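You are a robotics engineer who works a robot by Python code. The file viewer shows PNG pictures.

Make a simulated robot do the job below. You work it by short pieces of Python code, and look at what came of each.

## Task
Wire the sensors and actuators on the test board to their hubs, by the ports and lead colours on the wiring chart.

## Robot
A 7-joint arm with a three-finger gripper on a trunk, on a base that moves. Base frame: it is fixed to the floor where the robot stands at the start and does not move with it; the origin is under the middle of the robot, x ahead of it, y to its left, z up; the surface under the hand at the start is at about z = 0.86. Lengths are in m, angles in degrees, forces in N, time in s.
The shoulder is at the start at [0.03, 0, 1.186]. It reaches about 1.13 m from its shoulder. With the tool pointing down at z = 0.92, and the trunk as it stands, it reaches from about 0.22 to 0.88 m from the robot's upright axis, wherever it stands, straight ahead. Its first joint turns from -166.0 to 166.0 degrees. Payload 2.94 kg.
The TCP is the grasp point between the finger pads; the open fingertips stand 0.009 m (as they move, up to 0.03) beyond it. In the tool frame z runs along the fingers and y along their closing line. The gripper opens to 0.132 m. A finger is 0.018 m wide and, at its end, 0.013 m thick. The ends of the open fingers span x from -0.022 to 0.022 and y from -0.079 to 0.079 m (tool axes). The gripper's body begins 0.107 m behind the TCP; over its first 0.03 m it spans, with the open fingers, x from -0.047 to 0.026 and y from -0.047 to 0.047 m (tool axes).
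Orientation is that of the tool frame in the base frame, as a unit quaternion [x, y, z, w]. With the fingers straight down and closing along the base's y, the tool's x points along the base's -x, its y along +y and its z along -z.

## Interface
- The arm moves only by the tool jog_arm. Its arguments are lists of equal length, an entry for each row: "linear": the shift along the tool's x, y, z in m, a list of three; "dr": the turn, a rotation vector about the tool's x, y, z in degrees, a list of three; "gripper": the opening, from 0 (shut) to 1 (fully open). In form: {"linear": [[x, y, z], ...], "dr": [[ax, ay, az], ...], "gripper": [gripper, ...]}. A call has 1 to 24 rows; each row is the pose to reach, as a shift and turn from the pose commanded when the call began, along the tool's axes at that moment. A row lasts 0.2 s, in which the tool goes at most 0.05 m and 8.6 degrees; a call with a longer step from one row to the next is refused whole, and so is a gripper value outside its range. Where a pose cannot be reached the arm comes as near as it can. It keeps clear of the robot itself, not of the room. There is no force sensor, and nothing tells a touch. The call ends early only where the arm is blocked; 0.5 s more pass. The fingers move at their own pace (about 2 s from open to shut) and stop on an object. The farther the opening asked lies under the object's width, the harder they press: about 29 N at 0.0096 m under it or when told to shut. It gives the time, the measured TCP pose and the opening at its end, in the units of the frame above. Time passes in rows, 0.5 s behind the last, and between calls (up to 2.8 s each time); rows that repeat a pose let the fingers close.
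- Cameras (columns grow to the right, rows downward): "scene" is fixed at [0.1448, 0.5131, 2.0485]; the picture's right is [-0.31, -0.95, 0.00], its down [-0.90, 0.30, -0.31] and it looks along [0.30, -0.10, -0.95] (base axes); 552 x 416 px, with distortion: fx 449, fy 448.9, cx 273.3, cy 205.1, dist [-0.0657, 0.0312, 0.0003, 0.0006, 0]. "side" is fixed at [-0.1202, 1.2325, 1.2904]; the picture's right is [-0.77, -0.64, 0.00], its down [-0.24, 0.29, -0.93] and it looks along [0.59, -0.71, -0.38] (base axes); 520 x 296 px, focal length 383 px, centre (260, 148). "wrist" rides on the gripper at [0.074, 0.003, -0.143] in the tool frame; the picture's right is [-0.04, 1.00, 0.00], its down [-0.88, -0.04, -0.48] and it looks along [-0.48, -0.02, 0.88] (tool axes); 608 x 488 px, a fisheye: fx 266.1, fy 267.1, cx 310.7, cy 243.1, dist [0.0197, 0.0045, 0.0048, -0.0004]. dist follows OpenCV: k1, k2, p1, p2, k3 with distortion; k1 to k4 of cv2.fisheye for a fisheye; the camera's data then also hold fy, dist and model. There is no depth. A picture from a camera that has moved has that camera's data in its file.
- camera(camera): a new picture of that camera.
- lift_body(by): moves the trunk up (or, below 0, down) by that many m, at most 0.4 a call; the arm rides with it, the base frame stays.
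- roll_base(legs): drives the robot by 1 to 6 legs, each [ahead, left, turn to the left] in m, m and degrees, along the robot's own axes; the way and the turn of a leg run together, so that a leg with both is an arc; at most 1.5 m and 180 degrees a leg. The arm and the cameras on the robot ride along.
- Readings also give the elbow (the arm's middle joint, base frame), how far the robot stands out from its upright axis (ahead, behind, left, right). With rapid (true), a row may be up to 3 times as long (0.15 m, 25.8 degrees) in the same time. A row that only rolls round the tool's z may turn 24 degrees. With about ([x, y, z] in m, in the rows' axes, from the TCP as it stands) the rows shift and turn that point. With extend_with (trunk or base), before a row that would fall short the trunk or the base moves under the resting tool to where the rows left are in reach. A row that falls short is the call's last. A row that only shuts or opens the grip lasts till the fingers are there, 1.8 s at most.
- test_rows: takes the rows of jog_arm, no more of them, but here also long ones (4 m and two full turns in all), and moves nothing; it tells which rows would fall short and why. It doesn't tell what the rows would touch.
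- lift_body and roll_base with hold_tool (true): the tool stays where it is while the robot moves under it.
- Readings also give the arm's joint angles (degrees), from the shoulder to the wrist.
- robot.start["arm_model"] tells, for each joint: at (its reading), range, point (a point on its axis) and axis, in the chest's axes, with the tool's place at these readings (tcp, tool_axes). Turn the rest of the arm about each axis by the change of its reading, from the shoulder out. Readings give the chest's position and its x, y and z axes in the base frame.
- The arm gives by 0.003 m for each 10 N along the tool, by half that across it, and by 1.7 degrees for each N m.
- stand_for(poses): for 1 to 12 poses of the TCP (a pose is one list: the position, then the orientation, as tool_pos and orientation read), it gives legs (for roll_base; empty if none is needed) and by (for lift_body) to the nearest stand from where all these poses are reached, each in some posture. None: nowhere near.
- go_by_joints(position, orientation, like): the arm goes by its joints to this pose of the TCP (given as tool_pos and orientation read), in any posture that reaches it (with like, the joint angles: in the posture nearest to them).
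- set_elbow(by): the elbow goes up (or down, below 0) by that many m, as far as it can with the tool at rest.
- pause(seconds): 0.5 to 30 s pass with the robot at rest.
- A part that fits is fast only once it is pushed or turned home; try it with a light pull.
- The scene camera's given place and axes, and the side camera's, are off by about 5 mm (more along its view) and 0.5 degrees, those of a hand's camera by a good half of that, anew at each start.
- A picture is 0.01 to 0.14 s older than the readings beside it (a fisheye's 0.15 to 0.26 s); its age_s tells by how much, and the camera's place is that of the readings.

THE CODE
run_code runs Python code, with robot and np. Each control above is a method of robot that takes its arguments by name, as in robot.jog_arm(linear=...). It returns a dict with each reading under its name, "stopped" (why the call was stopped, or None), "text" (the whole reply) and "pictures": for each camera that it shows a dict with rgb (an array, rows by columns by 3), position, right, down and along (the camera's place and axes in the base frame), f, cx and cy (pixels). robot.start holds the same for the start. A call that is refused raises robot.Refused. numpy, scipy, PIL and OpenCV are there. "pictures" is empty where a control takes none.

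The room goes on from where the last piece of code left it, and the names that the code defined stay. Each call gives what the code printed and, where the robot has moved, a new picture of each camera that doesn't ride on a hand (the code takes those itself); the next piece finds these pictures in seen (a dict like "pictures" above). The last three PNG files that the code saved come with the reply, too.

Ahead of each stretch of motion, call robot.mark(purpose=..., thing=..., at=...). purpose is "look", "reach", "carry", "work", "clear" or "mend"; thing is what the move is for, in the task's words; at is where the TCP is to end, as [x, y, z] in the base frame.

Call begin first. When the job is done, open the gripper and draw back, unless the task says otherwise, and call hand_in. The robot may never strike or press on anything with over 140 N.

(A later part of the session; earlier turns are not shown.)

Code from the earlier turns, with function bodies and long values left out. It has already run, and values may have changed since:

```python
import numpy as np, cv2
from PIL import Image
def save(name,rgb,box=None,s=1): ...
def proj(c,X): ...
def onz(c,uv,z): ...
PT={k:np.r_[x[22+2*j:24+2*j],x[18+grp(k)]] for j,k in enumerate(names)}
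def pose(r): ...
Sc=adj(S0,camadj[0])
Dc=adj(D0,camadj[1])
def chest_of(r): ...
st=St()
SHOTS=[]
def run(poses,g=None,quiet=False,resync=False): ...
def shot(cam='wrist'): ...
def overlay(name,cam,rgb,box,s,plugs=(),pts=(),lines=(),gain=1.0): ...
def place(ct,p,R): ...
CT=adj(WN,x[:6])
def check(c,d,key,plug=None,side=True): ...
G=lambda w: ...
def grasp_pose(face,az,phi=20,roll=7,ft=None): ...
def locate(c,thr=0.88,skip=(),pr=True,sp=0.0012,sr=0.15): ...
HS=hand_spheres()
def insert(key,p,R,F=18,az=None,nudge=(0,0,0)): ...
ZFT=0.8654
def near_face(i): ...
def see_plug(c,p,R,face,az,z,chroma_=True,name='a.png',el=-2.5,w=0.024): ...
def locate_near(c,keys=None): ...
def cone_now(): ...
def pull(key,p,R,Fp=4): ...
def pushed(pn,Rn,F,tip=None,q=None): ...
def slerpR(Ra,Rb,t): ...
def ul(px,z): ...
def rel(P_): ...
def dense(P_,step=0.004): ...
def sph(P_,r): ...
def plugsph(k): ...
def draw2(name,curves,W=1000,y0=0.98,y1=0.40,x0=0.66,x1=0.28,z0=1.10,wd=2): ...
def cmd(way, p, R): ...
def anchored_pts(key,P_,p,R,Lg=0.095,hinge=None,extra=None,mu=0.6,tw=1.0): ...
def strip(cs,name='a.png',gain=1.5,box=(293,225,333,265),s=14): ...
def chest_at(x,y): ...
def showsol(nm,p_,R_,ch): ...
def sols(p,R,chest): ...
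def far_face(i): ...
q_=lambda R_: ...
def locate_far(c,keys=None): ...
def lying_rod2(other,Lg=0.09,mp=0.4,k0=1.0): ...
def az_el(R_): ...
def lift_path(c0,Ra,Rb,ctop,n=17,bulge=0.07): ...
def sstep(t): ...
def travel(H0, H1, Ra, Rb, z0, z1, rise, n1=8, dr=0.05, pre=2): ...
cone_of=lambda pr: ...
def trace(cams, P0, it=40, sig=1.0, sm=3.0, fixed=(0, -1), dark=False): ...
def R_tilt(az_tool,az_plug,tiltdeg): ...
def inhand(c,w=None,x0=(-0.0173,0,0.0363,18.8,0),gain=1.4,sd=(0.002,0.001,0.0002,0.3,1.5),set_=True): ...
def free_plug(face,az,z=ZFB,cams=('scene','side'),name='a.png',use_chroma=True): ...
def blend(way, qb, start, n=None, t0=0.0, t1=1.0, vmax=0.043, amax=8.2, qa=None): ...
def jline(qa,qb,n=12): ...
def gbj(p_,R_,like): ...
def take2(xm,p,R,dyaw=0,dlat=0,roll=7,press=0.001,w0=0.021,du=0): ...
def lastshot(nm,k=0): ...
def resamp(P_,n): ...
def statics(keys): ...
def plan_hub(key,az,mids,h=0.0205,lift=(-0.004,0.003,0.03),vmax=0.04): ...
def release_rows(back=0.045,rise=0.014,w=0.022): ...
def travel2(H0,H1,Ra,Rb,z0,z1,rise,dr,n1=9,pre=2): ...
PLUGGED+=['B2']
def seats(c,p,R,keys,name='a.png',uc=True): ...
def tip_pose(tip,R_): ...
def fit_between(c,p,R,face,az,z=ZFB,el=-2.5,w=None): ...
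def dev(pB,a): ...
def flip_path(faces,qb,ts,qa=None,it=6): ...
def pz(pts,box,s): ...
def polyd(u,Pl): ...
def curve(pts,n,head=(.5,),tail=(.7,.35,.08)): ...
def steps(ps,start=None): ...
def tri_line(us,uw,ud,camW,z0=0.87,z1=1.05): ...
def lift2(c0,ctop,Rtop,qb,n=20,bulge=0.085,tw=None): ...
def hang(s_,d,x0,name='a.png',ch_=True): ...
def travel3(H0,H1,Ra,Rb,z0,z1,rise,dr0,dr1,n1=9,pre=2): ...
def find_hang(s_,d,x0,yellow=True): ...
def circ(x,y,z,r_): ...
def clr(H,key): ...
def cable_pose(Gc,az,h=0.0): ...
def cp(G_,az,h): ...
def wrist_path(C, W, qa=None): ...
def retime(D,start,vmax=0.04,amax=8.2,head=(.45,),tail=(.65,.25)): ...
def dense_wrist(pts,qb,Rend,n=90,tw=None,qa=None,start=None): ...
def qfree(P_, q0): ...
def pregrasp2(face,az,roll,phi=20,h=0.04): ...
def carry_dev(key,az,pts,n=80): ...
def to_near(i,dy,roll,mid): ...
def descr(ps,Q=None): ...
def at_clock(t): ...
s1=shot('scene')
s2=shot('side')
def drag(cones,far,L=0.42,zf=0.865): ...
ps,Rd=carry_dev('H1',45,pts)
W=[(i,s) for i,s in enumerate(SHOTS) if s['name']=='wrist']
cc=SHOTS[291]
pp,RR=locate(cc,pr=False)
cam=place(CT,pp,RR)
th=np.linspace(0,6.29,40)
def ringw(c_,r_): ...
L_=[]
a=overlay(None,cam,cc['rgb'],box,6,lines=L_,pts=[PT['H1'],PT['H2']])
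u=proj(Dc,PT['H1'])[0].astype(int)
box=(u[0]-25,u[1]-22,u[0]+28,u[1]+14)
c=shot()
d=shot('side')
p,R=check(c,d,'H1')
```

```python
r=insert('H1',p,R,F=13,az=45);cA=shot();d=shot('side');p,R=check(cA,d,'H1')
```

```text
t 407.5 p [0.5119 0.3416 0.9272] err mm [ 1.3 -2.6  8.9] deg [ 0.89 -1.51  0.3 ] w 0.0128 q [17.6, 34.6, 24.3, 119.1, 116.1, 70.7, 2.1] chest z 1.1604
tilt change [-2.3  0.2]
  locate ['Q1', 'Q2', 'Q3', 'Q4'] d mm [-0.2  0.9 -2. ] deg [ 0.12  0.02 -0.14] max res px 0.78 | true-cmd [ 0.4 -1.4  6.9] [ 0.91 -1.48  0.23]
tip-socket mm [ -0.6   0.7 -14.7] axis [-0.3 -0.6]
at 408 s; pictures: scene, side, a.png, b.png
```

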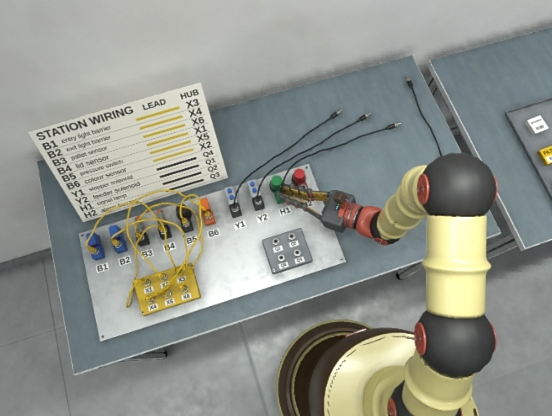

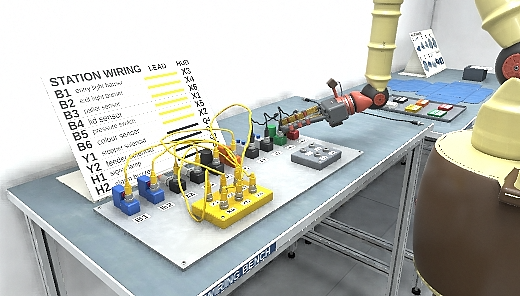

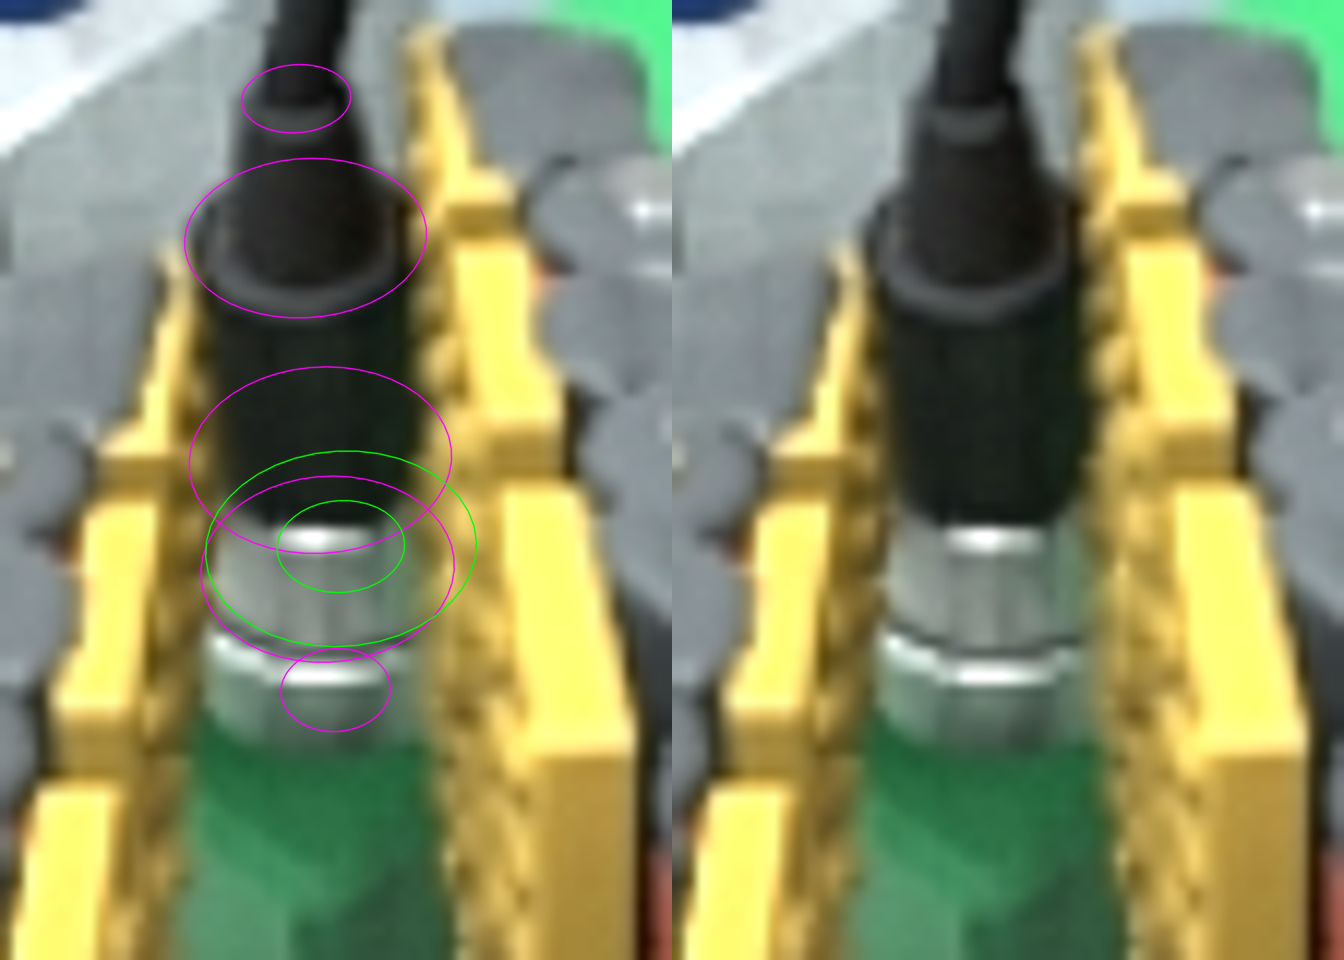

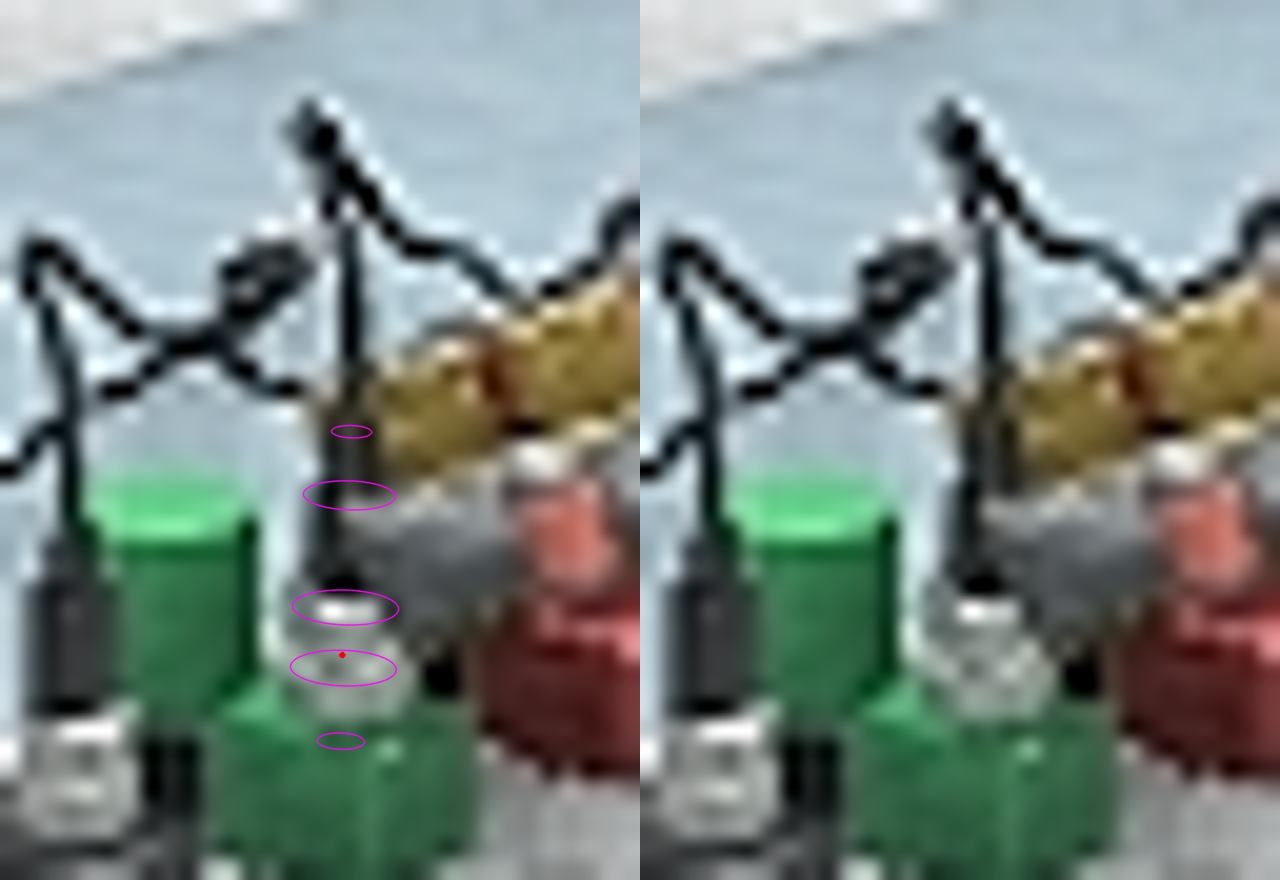

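```python
r=pull('H1',p+[0.0005,-0.0005,0.0015],R,Fp=4);c=shot();strip([cA,c]);p,R=locate(c)
f9,a9=near_face(9);print(f9,a9)
x9=free_plug(f9,a9,z=ZFT,cams=('scene','side'),name='b.png',use_chroma=False)
```

```text
t 411.7 p [0.512  0.3419 0.9274] err mm [-0.2 -2.4  0.2] deg [-0.33  0.06  0.21] w 0.0128 q [17.4, 33.8, 24.5, 119.8, 116.6, 70.3, 1.8] chest z 1.1599
tilt change [0.4 0. ]
  locate ['Q1', 'Q2', 'Q3', 'Q4'] d mm [-0.9  1.1 -1.2] deg [ 0.14  0.01 -0.14] max res px 0.66 | true-cmd [-1.  -1.3 -1.4] [-0.25  0.09  0.02]
[ 0.2745 -0.1196  0.8654] -4.195713586305488
free plug [ 0.274  -0.1222  0.8654 -5.5868 -2.5   ] 15.2
at 413 s; pictures: scene, side, a.png, b.png
```

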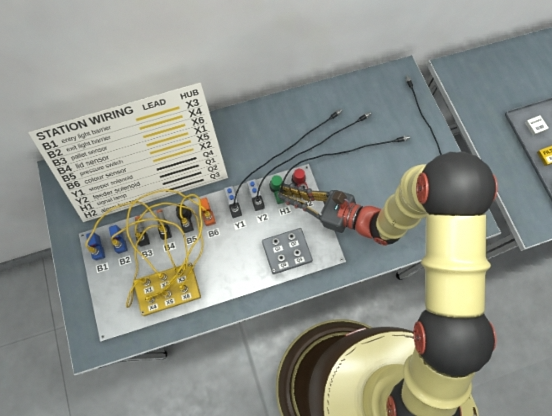

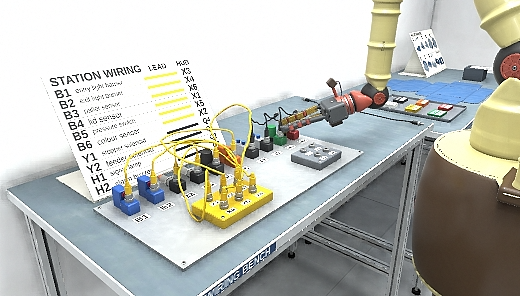

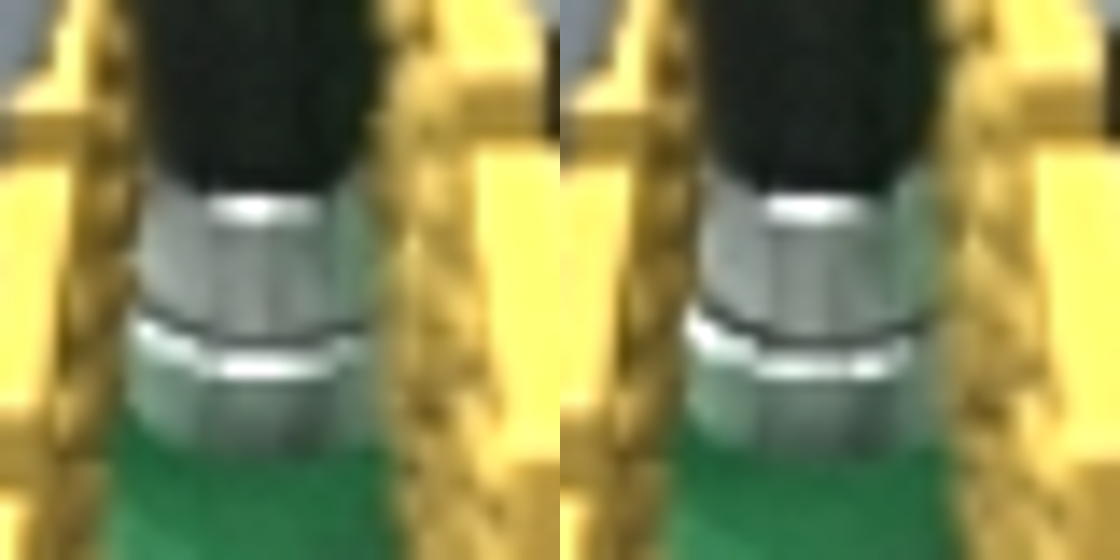

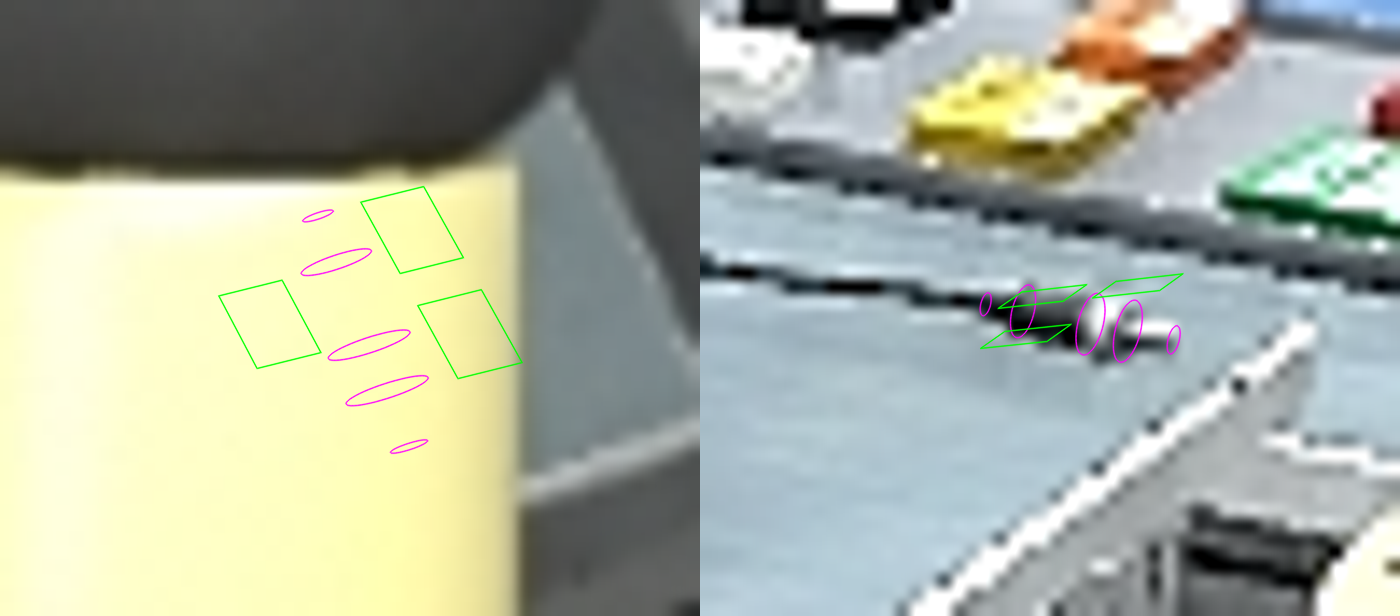

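```python
PLUGGED.append('H1')
f=onz(Sc,np.array([[405.,139.]]),ZFT)[0];print(f)
xH1=free_plug(f,100,z=ZFT,cams=('scene',),name='b.png',use_chroma=False)
ch=chest_of(st.r)
for dy in(0,2,4):
    pg,Rg=grasp_pose(f9,a9+dy,roll=7);print(dy,np.round(qfree((pg,Rg),np.array([32,37.8,-1,115,-23,44,167.])),0))
pre_,gs,ps,f,a=to_near(9,2,7,(0.40,0.16,0.99))
```

```text
[ 0.5927 -0.0448  0.8654]
free plug [  0.592   -0.044    0.8654 103.0601  -2.5   ] 1.5
0 [ 40.  41.  -1. 108. -24.  47. 164.]
2 [ 40.  41.  -1. 109. -25.  46. 163.]
4 [ 40.  41.  -1. 109. -25.  45. 162.]
17 (np.float64(0.0408), np.float64(7.66))
[0.518 0.351 0.947] plug az  -39 tilt   0 | fingers az   45 pitch  19 [ 20.  33.  24. 121. 114.  70.   2.   0.]
[0.487 0.295 0.972] plug az   21 tilt  11 | fingers az   42 pitch  30 [ 25.  23.  20. 129. 108.  58.  13.   0.]
[0.46  0.238 0.993] plug az   19 tilt  25 | fingers az   38 pitch  43 [ 29.  16.  11. 134.  94.  43.  35.   0.]
[0.431 0.179 1.013] plug az   16 tilt  39 | fingers az   36 pitch  57 [ 31.  13.   1. 137.  66.  33.  69.   0.]
[0.403 0.106 0.993] plug az   12 tilt  53 | fingers az   34 pitch  71 [ 34.  16.  -3. 133.  36.  31. 100.   0.]
[0.374 0.029 0.961] plug az    8 tilt  66 | fingers az   42 pitch  84 [ 36.  23.  -5. 127.  10.  34. 127.   0.]
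[ 0.343 -0.049  0.931] plug az    3 tilt  79 | fingers az -167 pitch  81 [ 38.  31.  -5. 120. -10.  41. 148.   0.]
[ 0.318 -0.111  0.908] plug az   -1 tilt  90 | fingers az -164 pitch  70 [ 40.  38.  -5. 112. -22.  49. 159.   0.]
[ 0.314 -0.119  0.905] plug az   -2 tilt  91 | fingers az -164 pitch  69 [ 40.  39.  -5. 111. -23.  50. 161.   0.]
every row is in reach
at 417 s; pictures: scene, side, b.png
```

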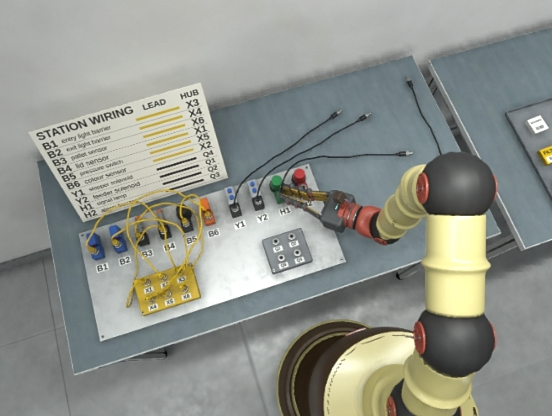

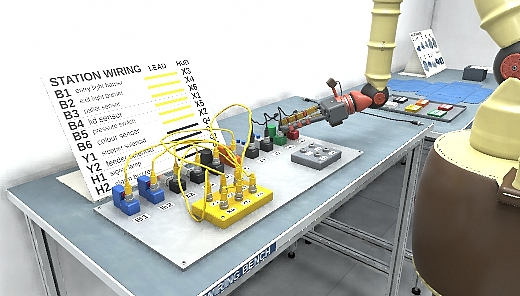

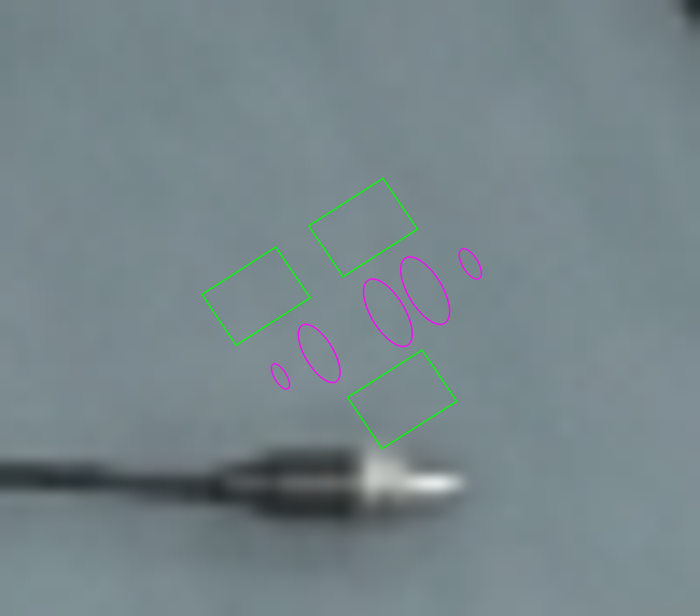

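```python
s1=shot('scene');save('s.png',s1['rgb'],(220,60,460,280),4.5);c=shot();save('w.png',c['rgb'],None,2)
```

```text
at 421 s; pictures: s.png, w.png
```

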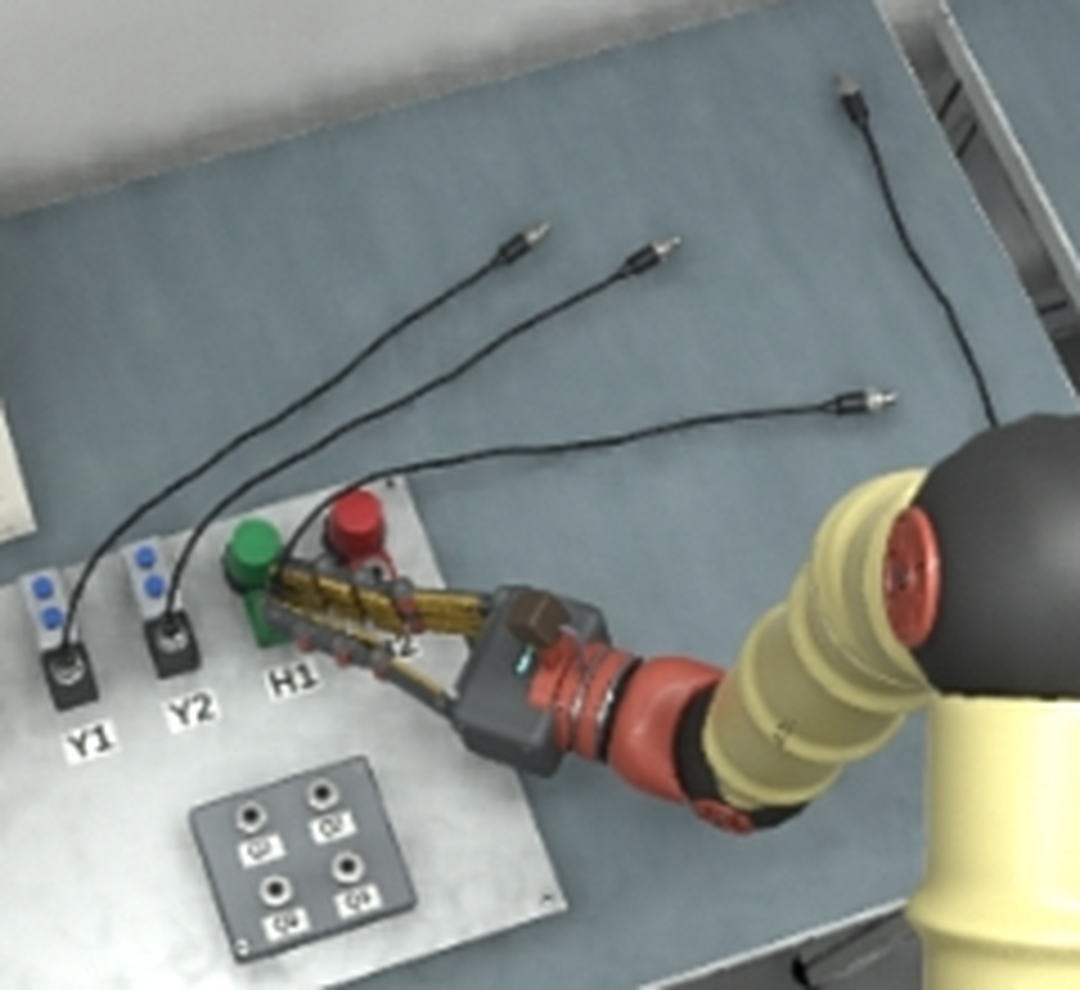

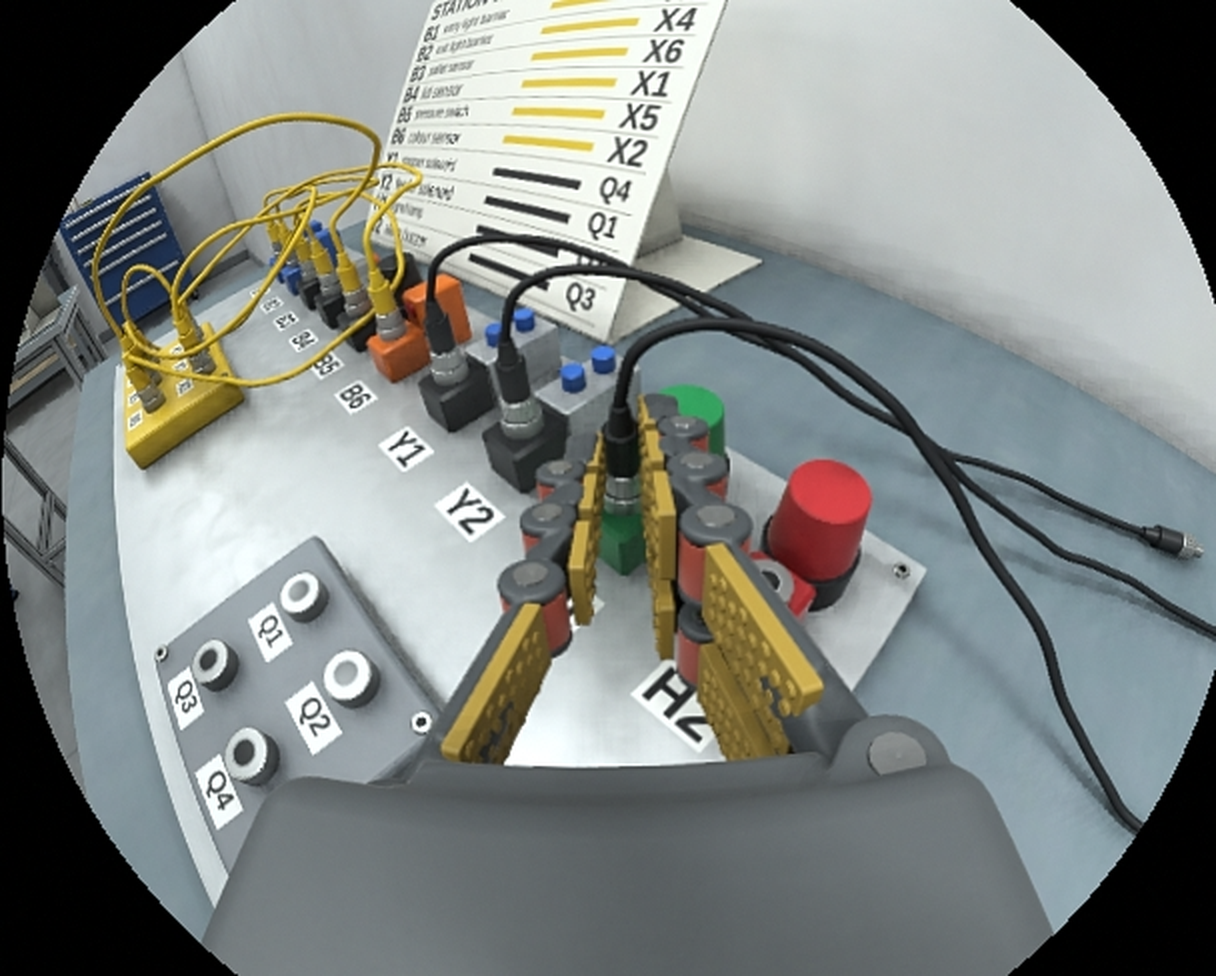

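```python
robot.mark(purpose='clear',thing='plug in H1',at=ps[1][0].tolist())
r=run(pre_,g=gs)
robot.mark(purpose='reach',thing='black lead for H2 alarm buzzer',at=ps[-1][0].tolist())
r=run(ps,g=[G(0.021)]*3+[G(0.024)]*(len(ps)-3))
c=shot();p,R=locate_near(c);xm=see_plug(c,p,R,f,a,ZFT,chroma_=False,w=0.022)
print(p-st.pc)
```

```text
t 422.0 p [0.5131 0.3427 0.9261] err mm [ 1.4 -1.6  1.5] deg [-0.17 -0.01  0.11] w 0.0204 q [17.5, 34.0, 24.5, 119.6, 116.5, 70.2, 2.0] chest z 1.1601
t 426.4 p [ 0.3043 -0.119   0.9352] err mm [-0.5 -3.   1. ] deg [-0.02 -0.28  0.07] w 0.0236 q [40.2, 36.5, -1.4, 109.1, -23.2, 49.6, 160.5] chest z 1.16
  near: n 1 d mm [ 0.9 -0.2 -0.7] [-0.   -0.02  0.  ] res [ 0.  -0.3] true-cmd [ 2.2 -2.7  0. ]
plug [ 0.2743 -0.12    0.8654 -2.2257 -2.4998] rms 17.2 moved [-0.2 -0.5 -0. ]
[ 0.0022 -0.0027  0.    ]
at 427 s; pictures: scene, side, a.png
```

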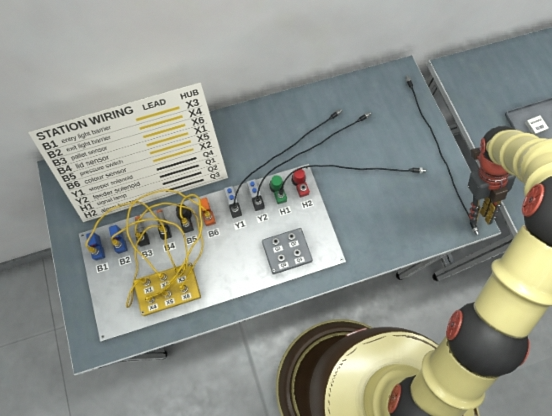

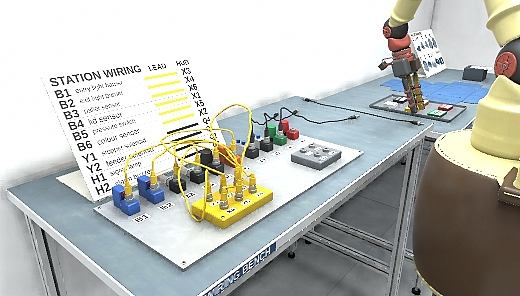

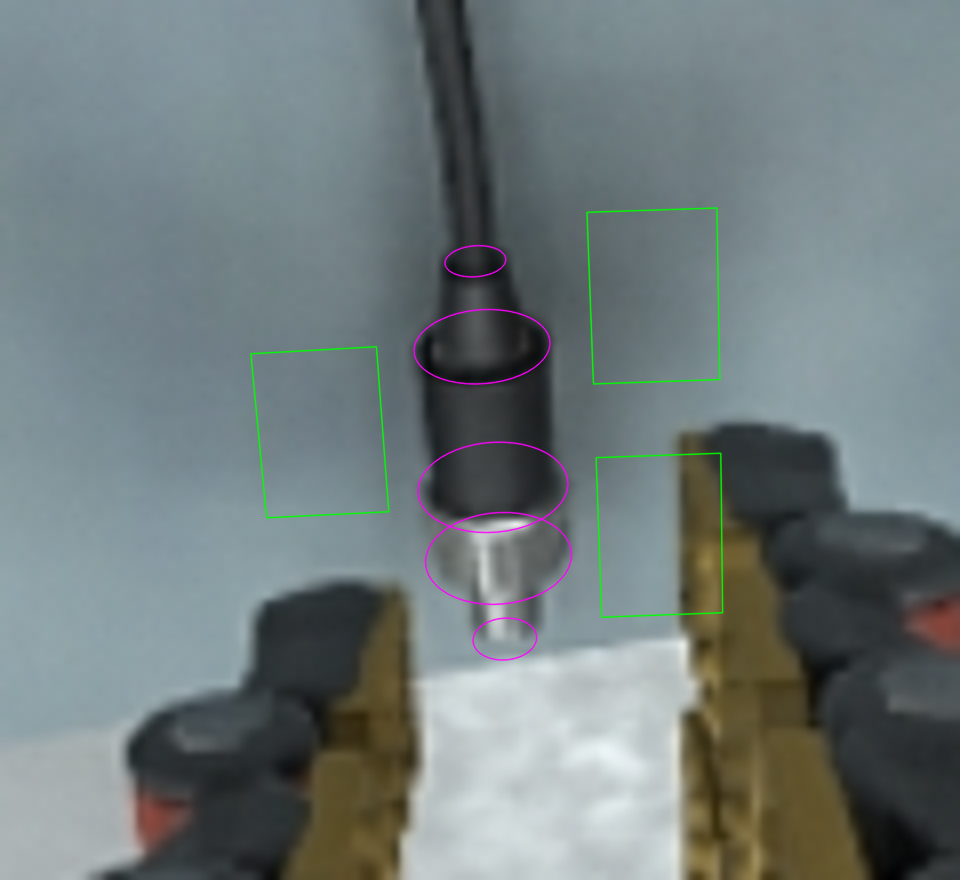

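```python
s1=shot('scene');s2=shot('side');save('s.png',s1['rgb'],(220,60,500,280),4);save('d.png',s2['rgb'],(220,70,440,190),5)
```

```text
at 430 s; pictures: s.png, d.png
```

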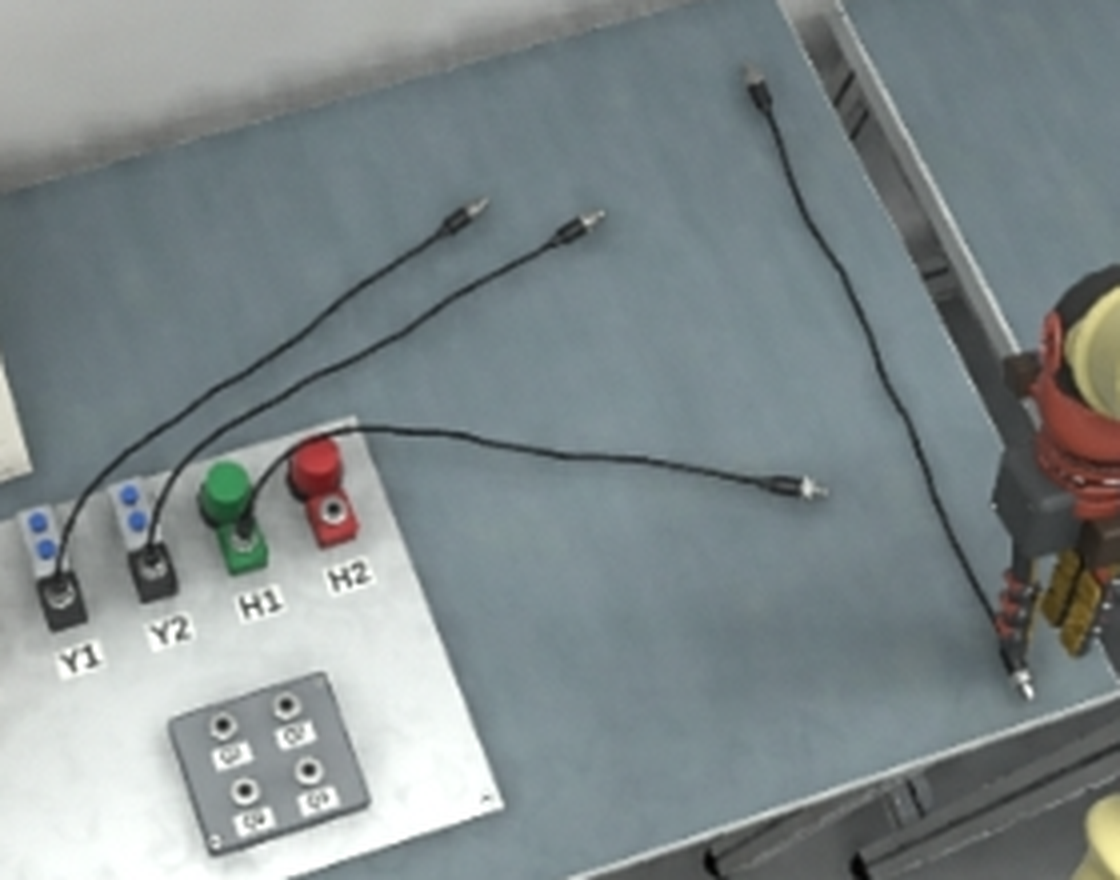

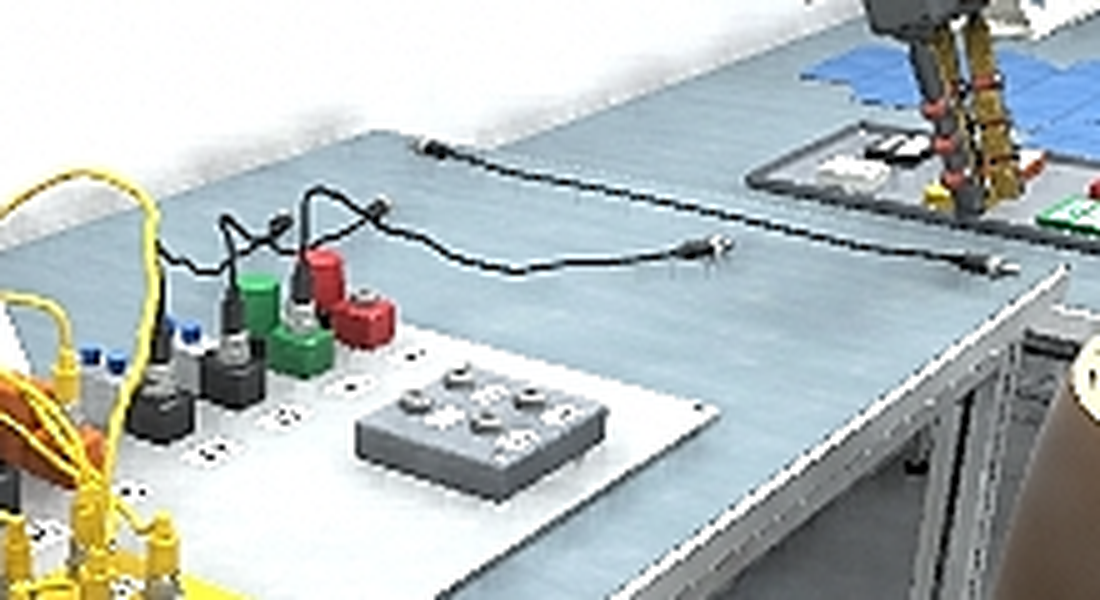

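```python
def findplug(rgb,box):
    # brightest metal blob in a box of the scene picture
    g=rgb.astype(float).min(2)[box[1]:box[3],box[0]:box[2]];g=cv2.GaussianBlur(g,(0,0),1.0);k=np.unravel_index(g.argmax(),g.shape);return np.array([k[1]+box[0],k[0]+box[1]],float)
for i in range(3):
    s1=shot('scene');u=findplug(s1['rgb'],(385,135,445,235));print(u,onz(Sc,u[None],ZFT))
s2=shot('side');save('s.png',s1['rgb'],(220,60,500,280),4);save('d.png',s2['rgb'],(220,70,440,190),5)
```

```text
[420. 194.] [[ 0.4208 -0.0161  0.8654]]
[421. 194.] [[ 0.4199 -0.0188  0.8654]]
[421. 194.] [[ 0.4199 -0.0188  0.8654]]
at 433 s; pictures: s.png, d.png
```

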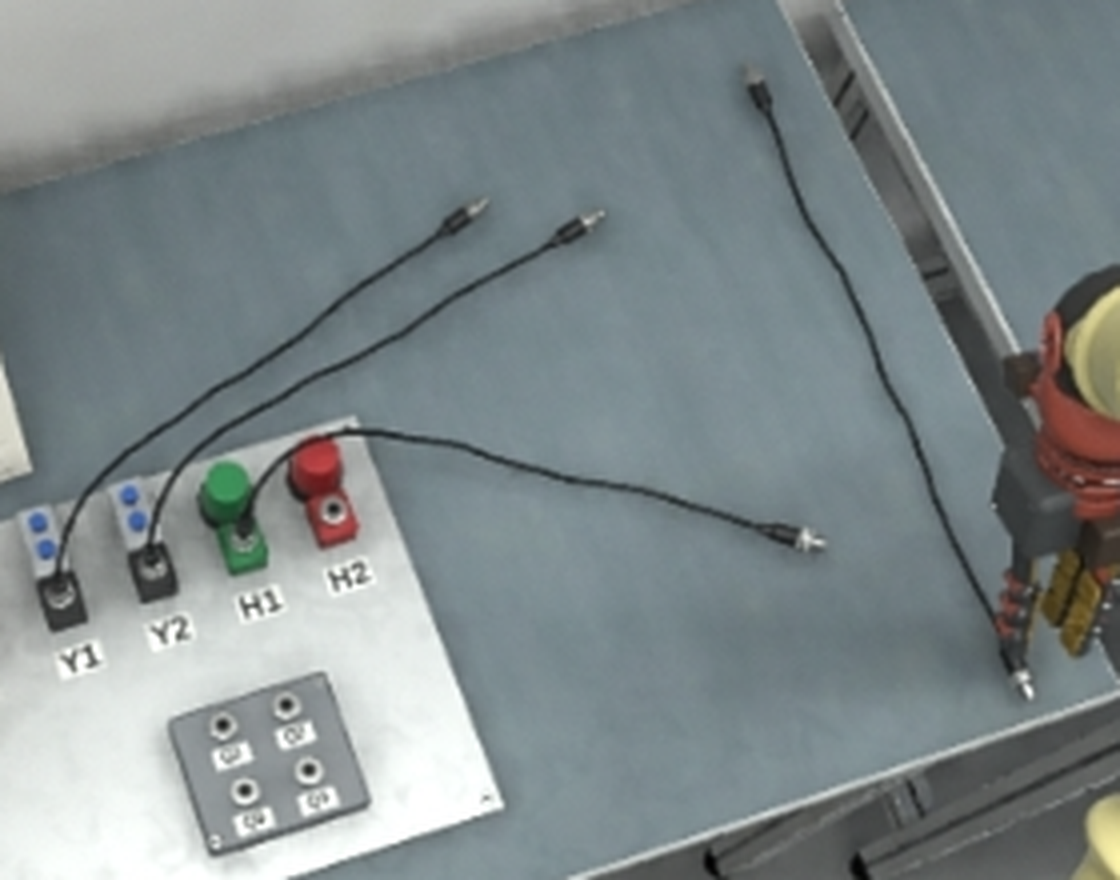

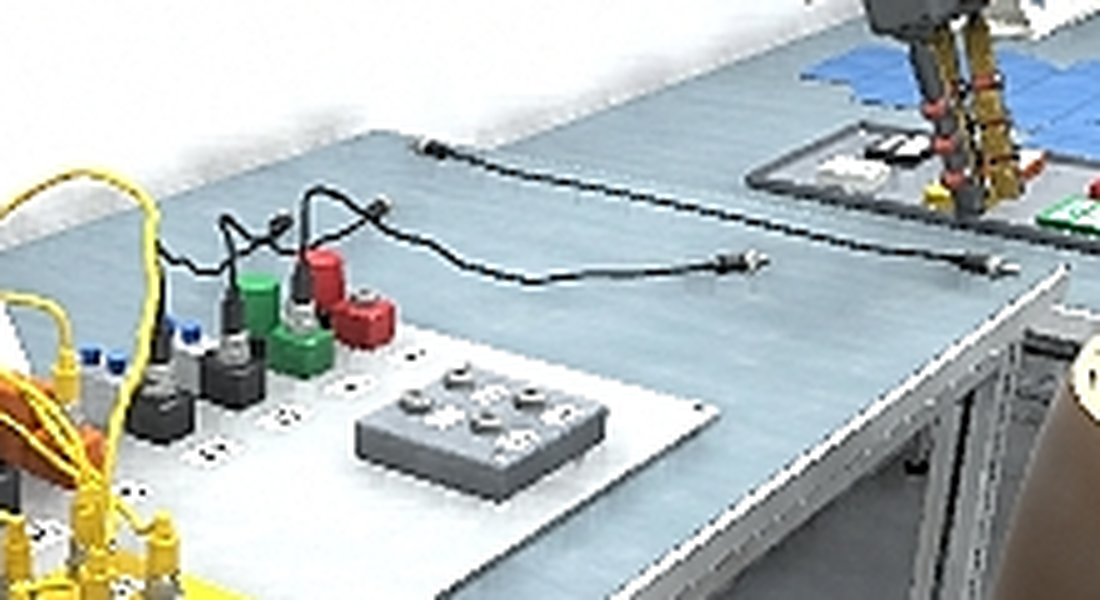

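```python
s1=shot('scene');u=findplug(s1['rgb'],(385,135,445,235));print(u,onz(Sc,u[None],ZFT))
s2=shot('side');save('s.png',s1['rgb'],(220,60,500,280),4)
```

```text
[416. 205.] [[0.3942 0.0082 0.8654]]
at 436 s; pictures: s.png
```

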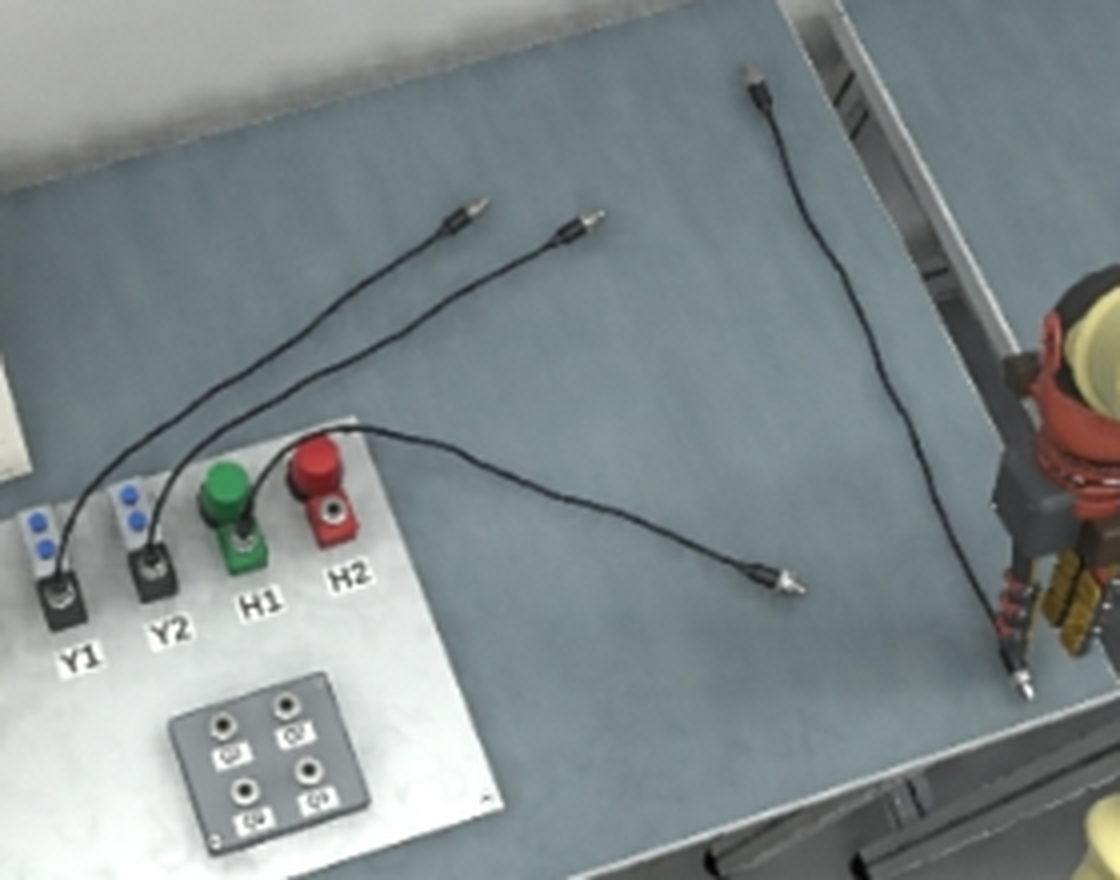

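```python
s1=shot('scene');s2=shot('side');u=findplug(s1['rgb'],(385,135,445,235));X=onz(Sc,u[None],ZFT)[0];print(u,X)
ud=proj(Dc,X)[0];print(ud)
u_=u.astype(int);ud_=ud.astype(int)
a=overlay(None,Sc,s1['rgb'],(u_[0]-30,u_[1]-22,u_[0]+15,u_[1]+18),14,pts=[X])
b=overlay(None,Dc,s2['rgb'],(ud_[0]-35,ud_[1]-22,ud_[0]+15,ud_[1]+18),14,pts=[np.ravel(onz(Sc,u[None],z)) for z in(0.865,0.875,0.885,0.895)])
Image.fromarray(np.hstack([a,b])).save('a.png');save('d.png',s2['rgb'],(220,70,440,190),5)
```

```text
[404. 211.] [0.3885 0.0475 0.8654]
[368.8714 128.1701]
at 439 s; pictures: a.png, d.png
```

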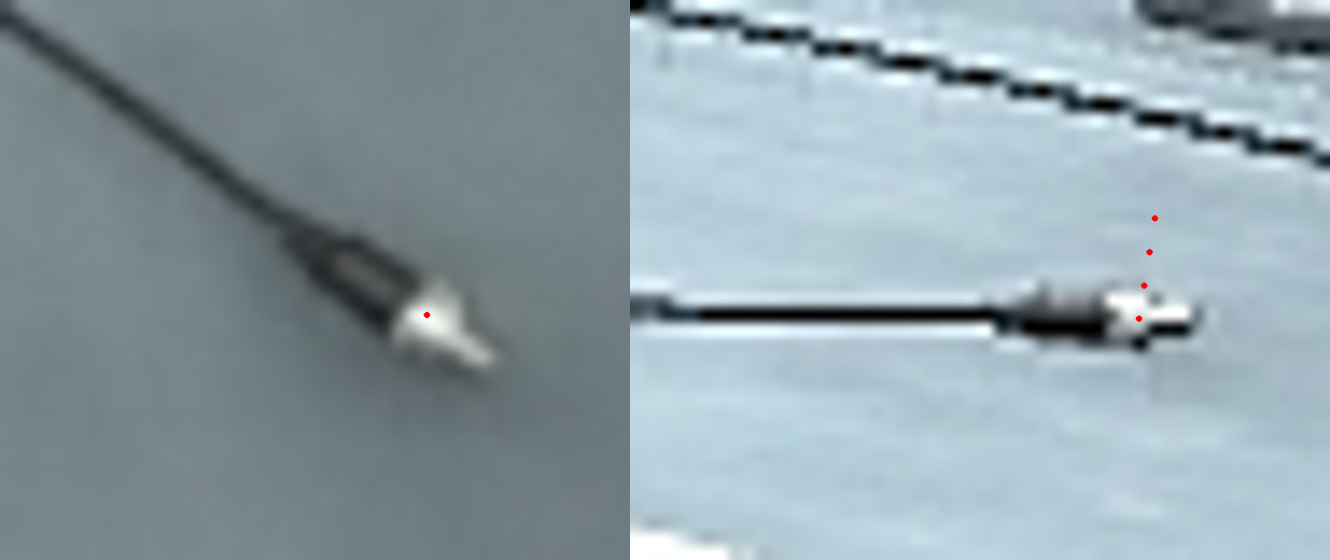

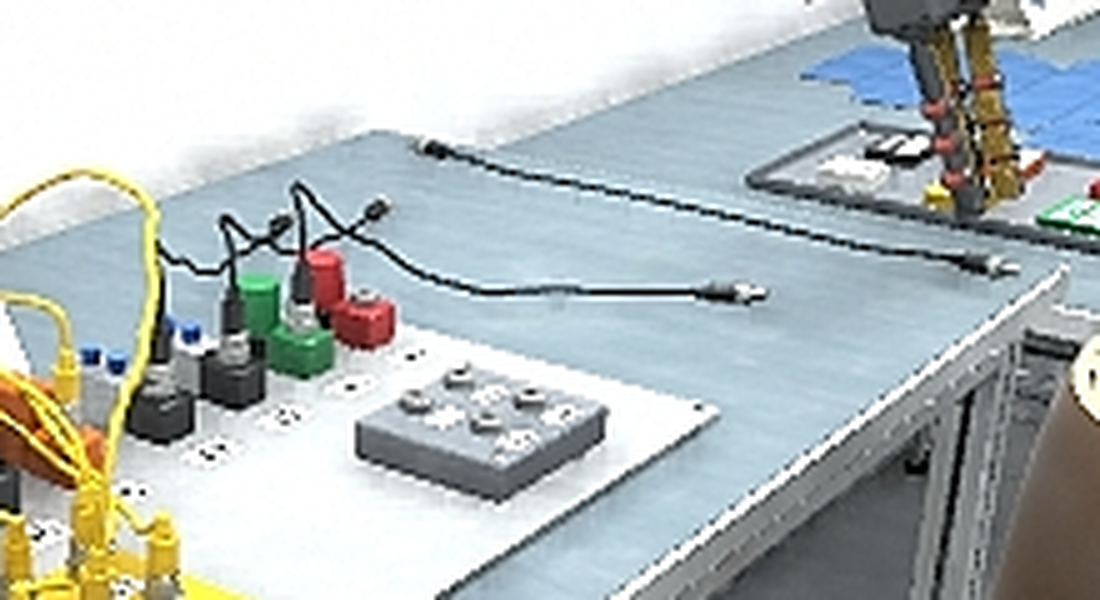

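```python
def findplug2(rgb,u0,r=22):
    g=rgb.astype(float).min(2);g=cv2.GaussianBlur(g,(0,0),1.0)-cv2.GaussianBlur(g,(0,0),4.0);u0=u0.astype(int)
    b=g[u0[1]-r:u0[1]+r,u0[0]-r:u0[0]+r];k=np.unravel_index(b.argmax(),b.shape);return np.array([k[1]+u0[0]-r,k[0]+u0[1]-r],float)
s1=shot('scene');u=findplug2(s1['rgb'],u);print(u,onz(Sc,u[None],ZFT));save('s.png',s1['rgb'],(220,60,500,280),4)
```

```text
[409. 208.] [[0.3922 0.0306 0.8654]]
at 442 s; pictures: s.png
```

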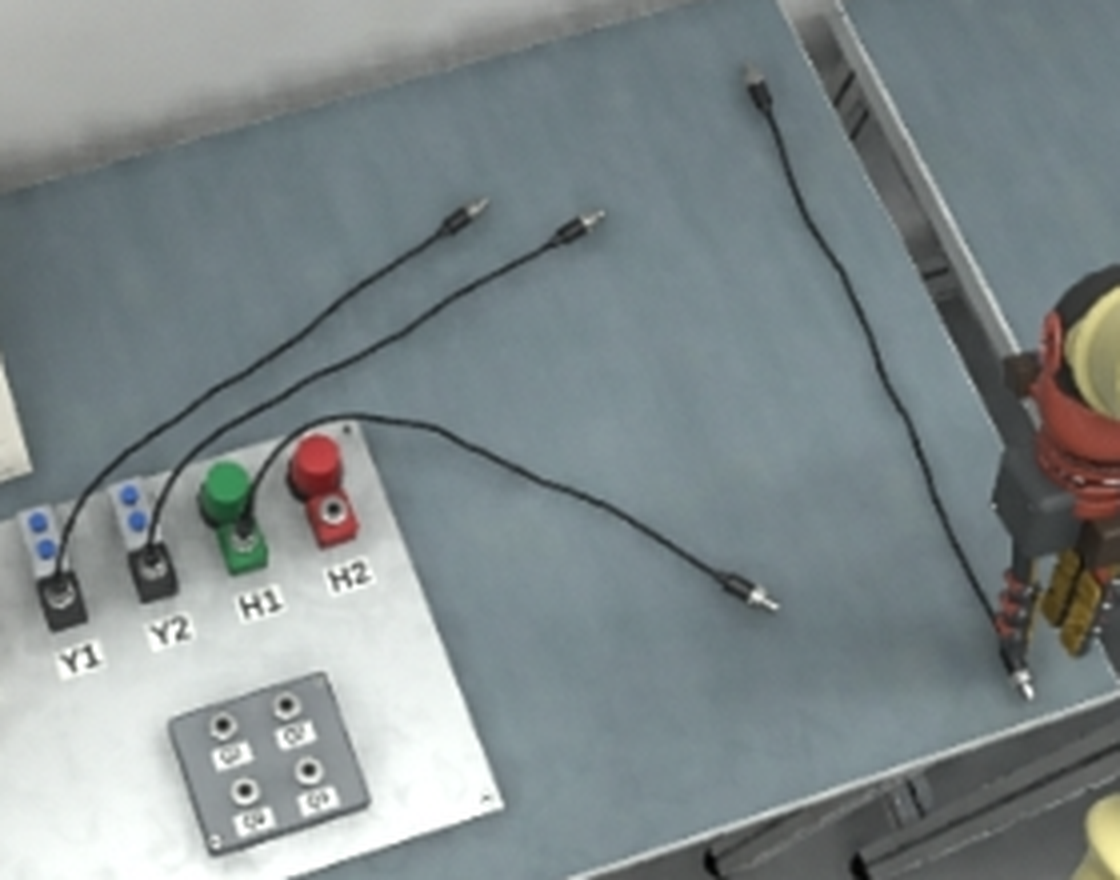

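```python
c=take2(xm,p,R,dyaw=0,roll=7,w0=0.022)
```

```text
t 447.0 p [ 0.3021 -0.1176  0.8943] err mm [ 1.2 -2.6  1.8] deg [0.09 0.08 0.29] w 0.013 q [40.3, 39.6, 0.7, 108.1, -24.6, 46.4, 162.5] chest z 1.16
tilt [ 0.1 -0.1]
in hand [-0.0168 -0.0002  0.0363 19.2668  0.2424] 17.2
at 447 s; pictures: scene, side, a.png
```

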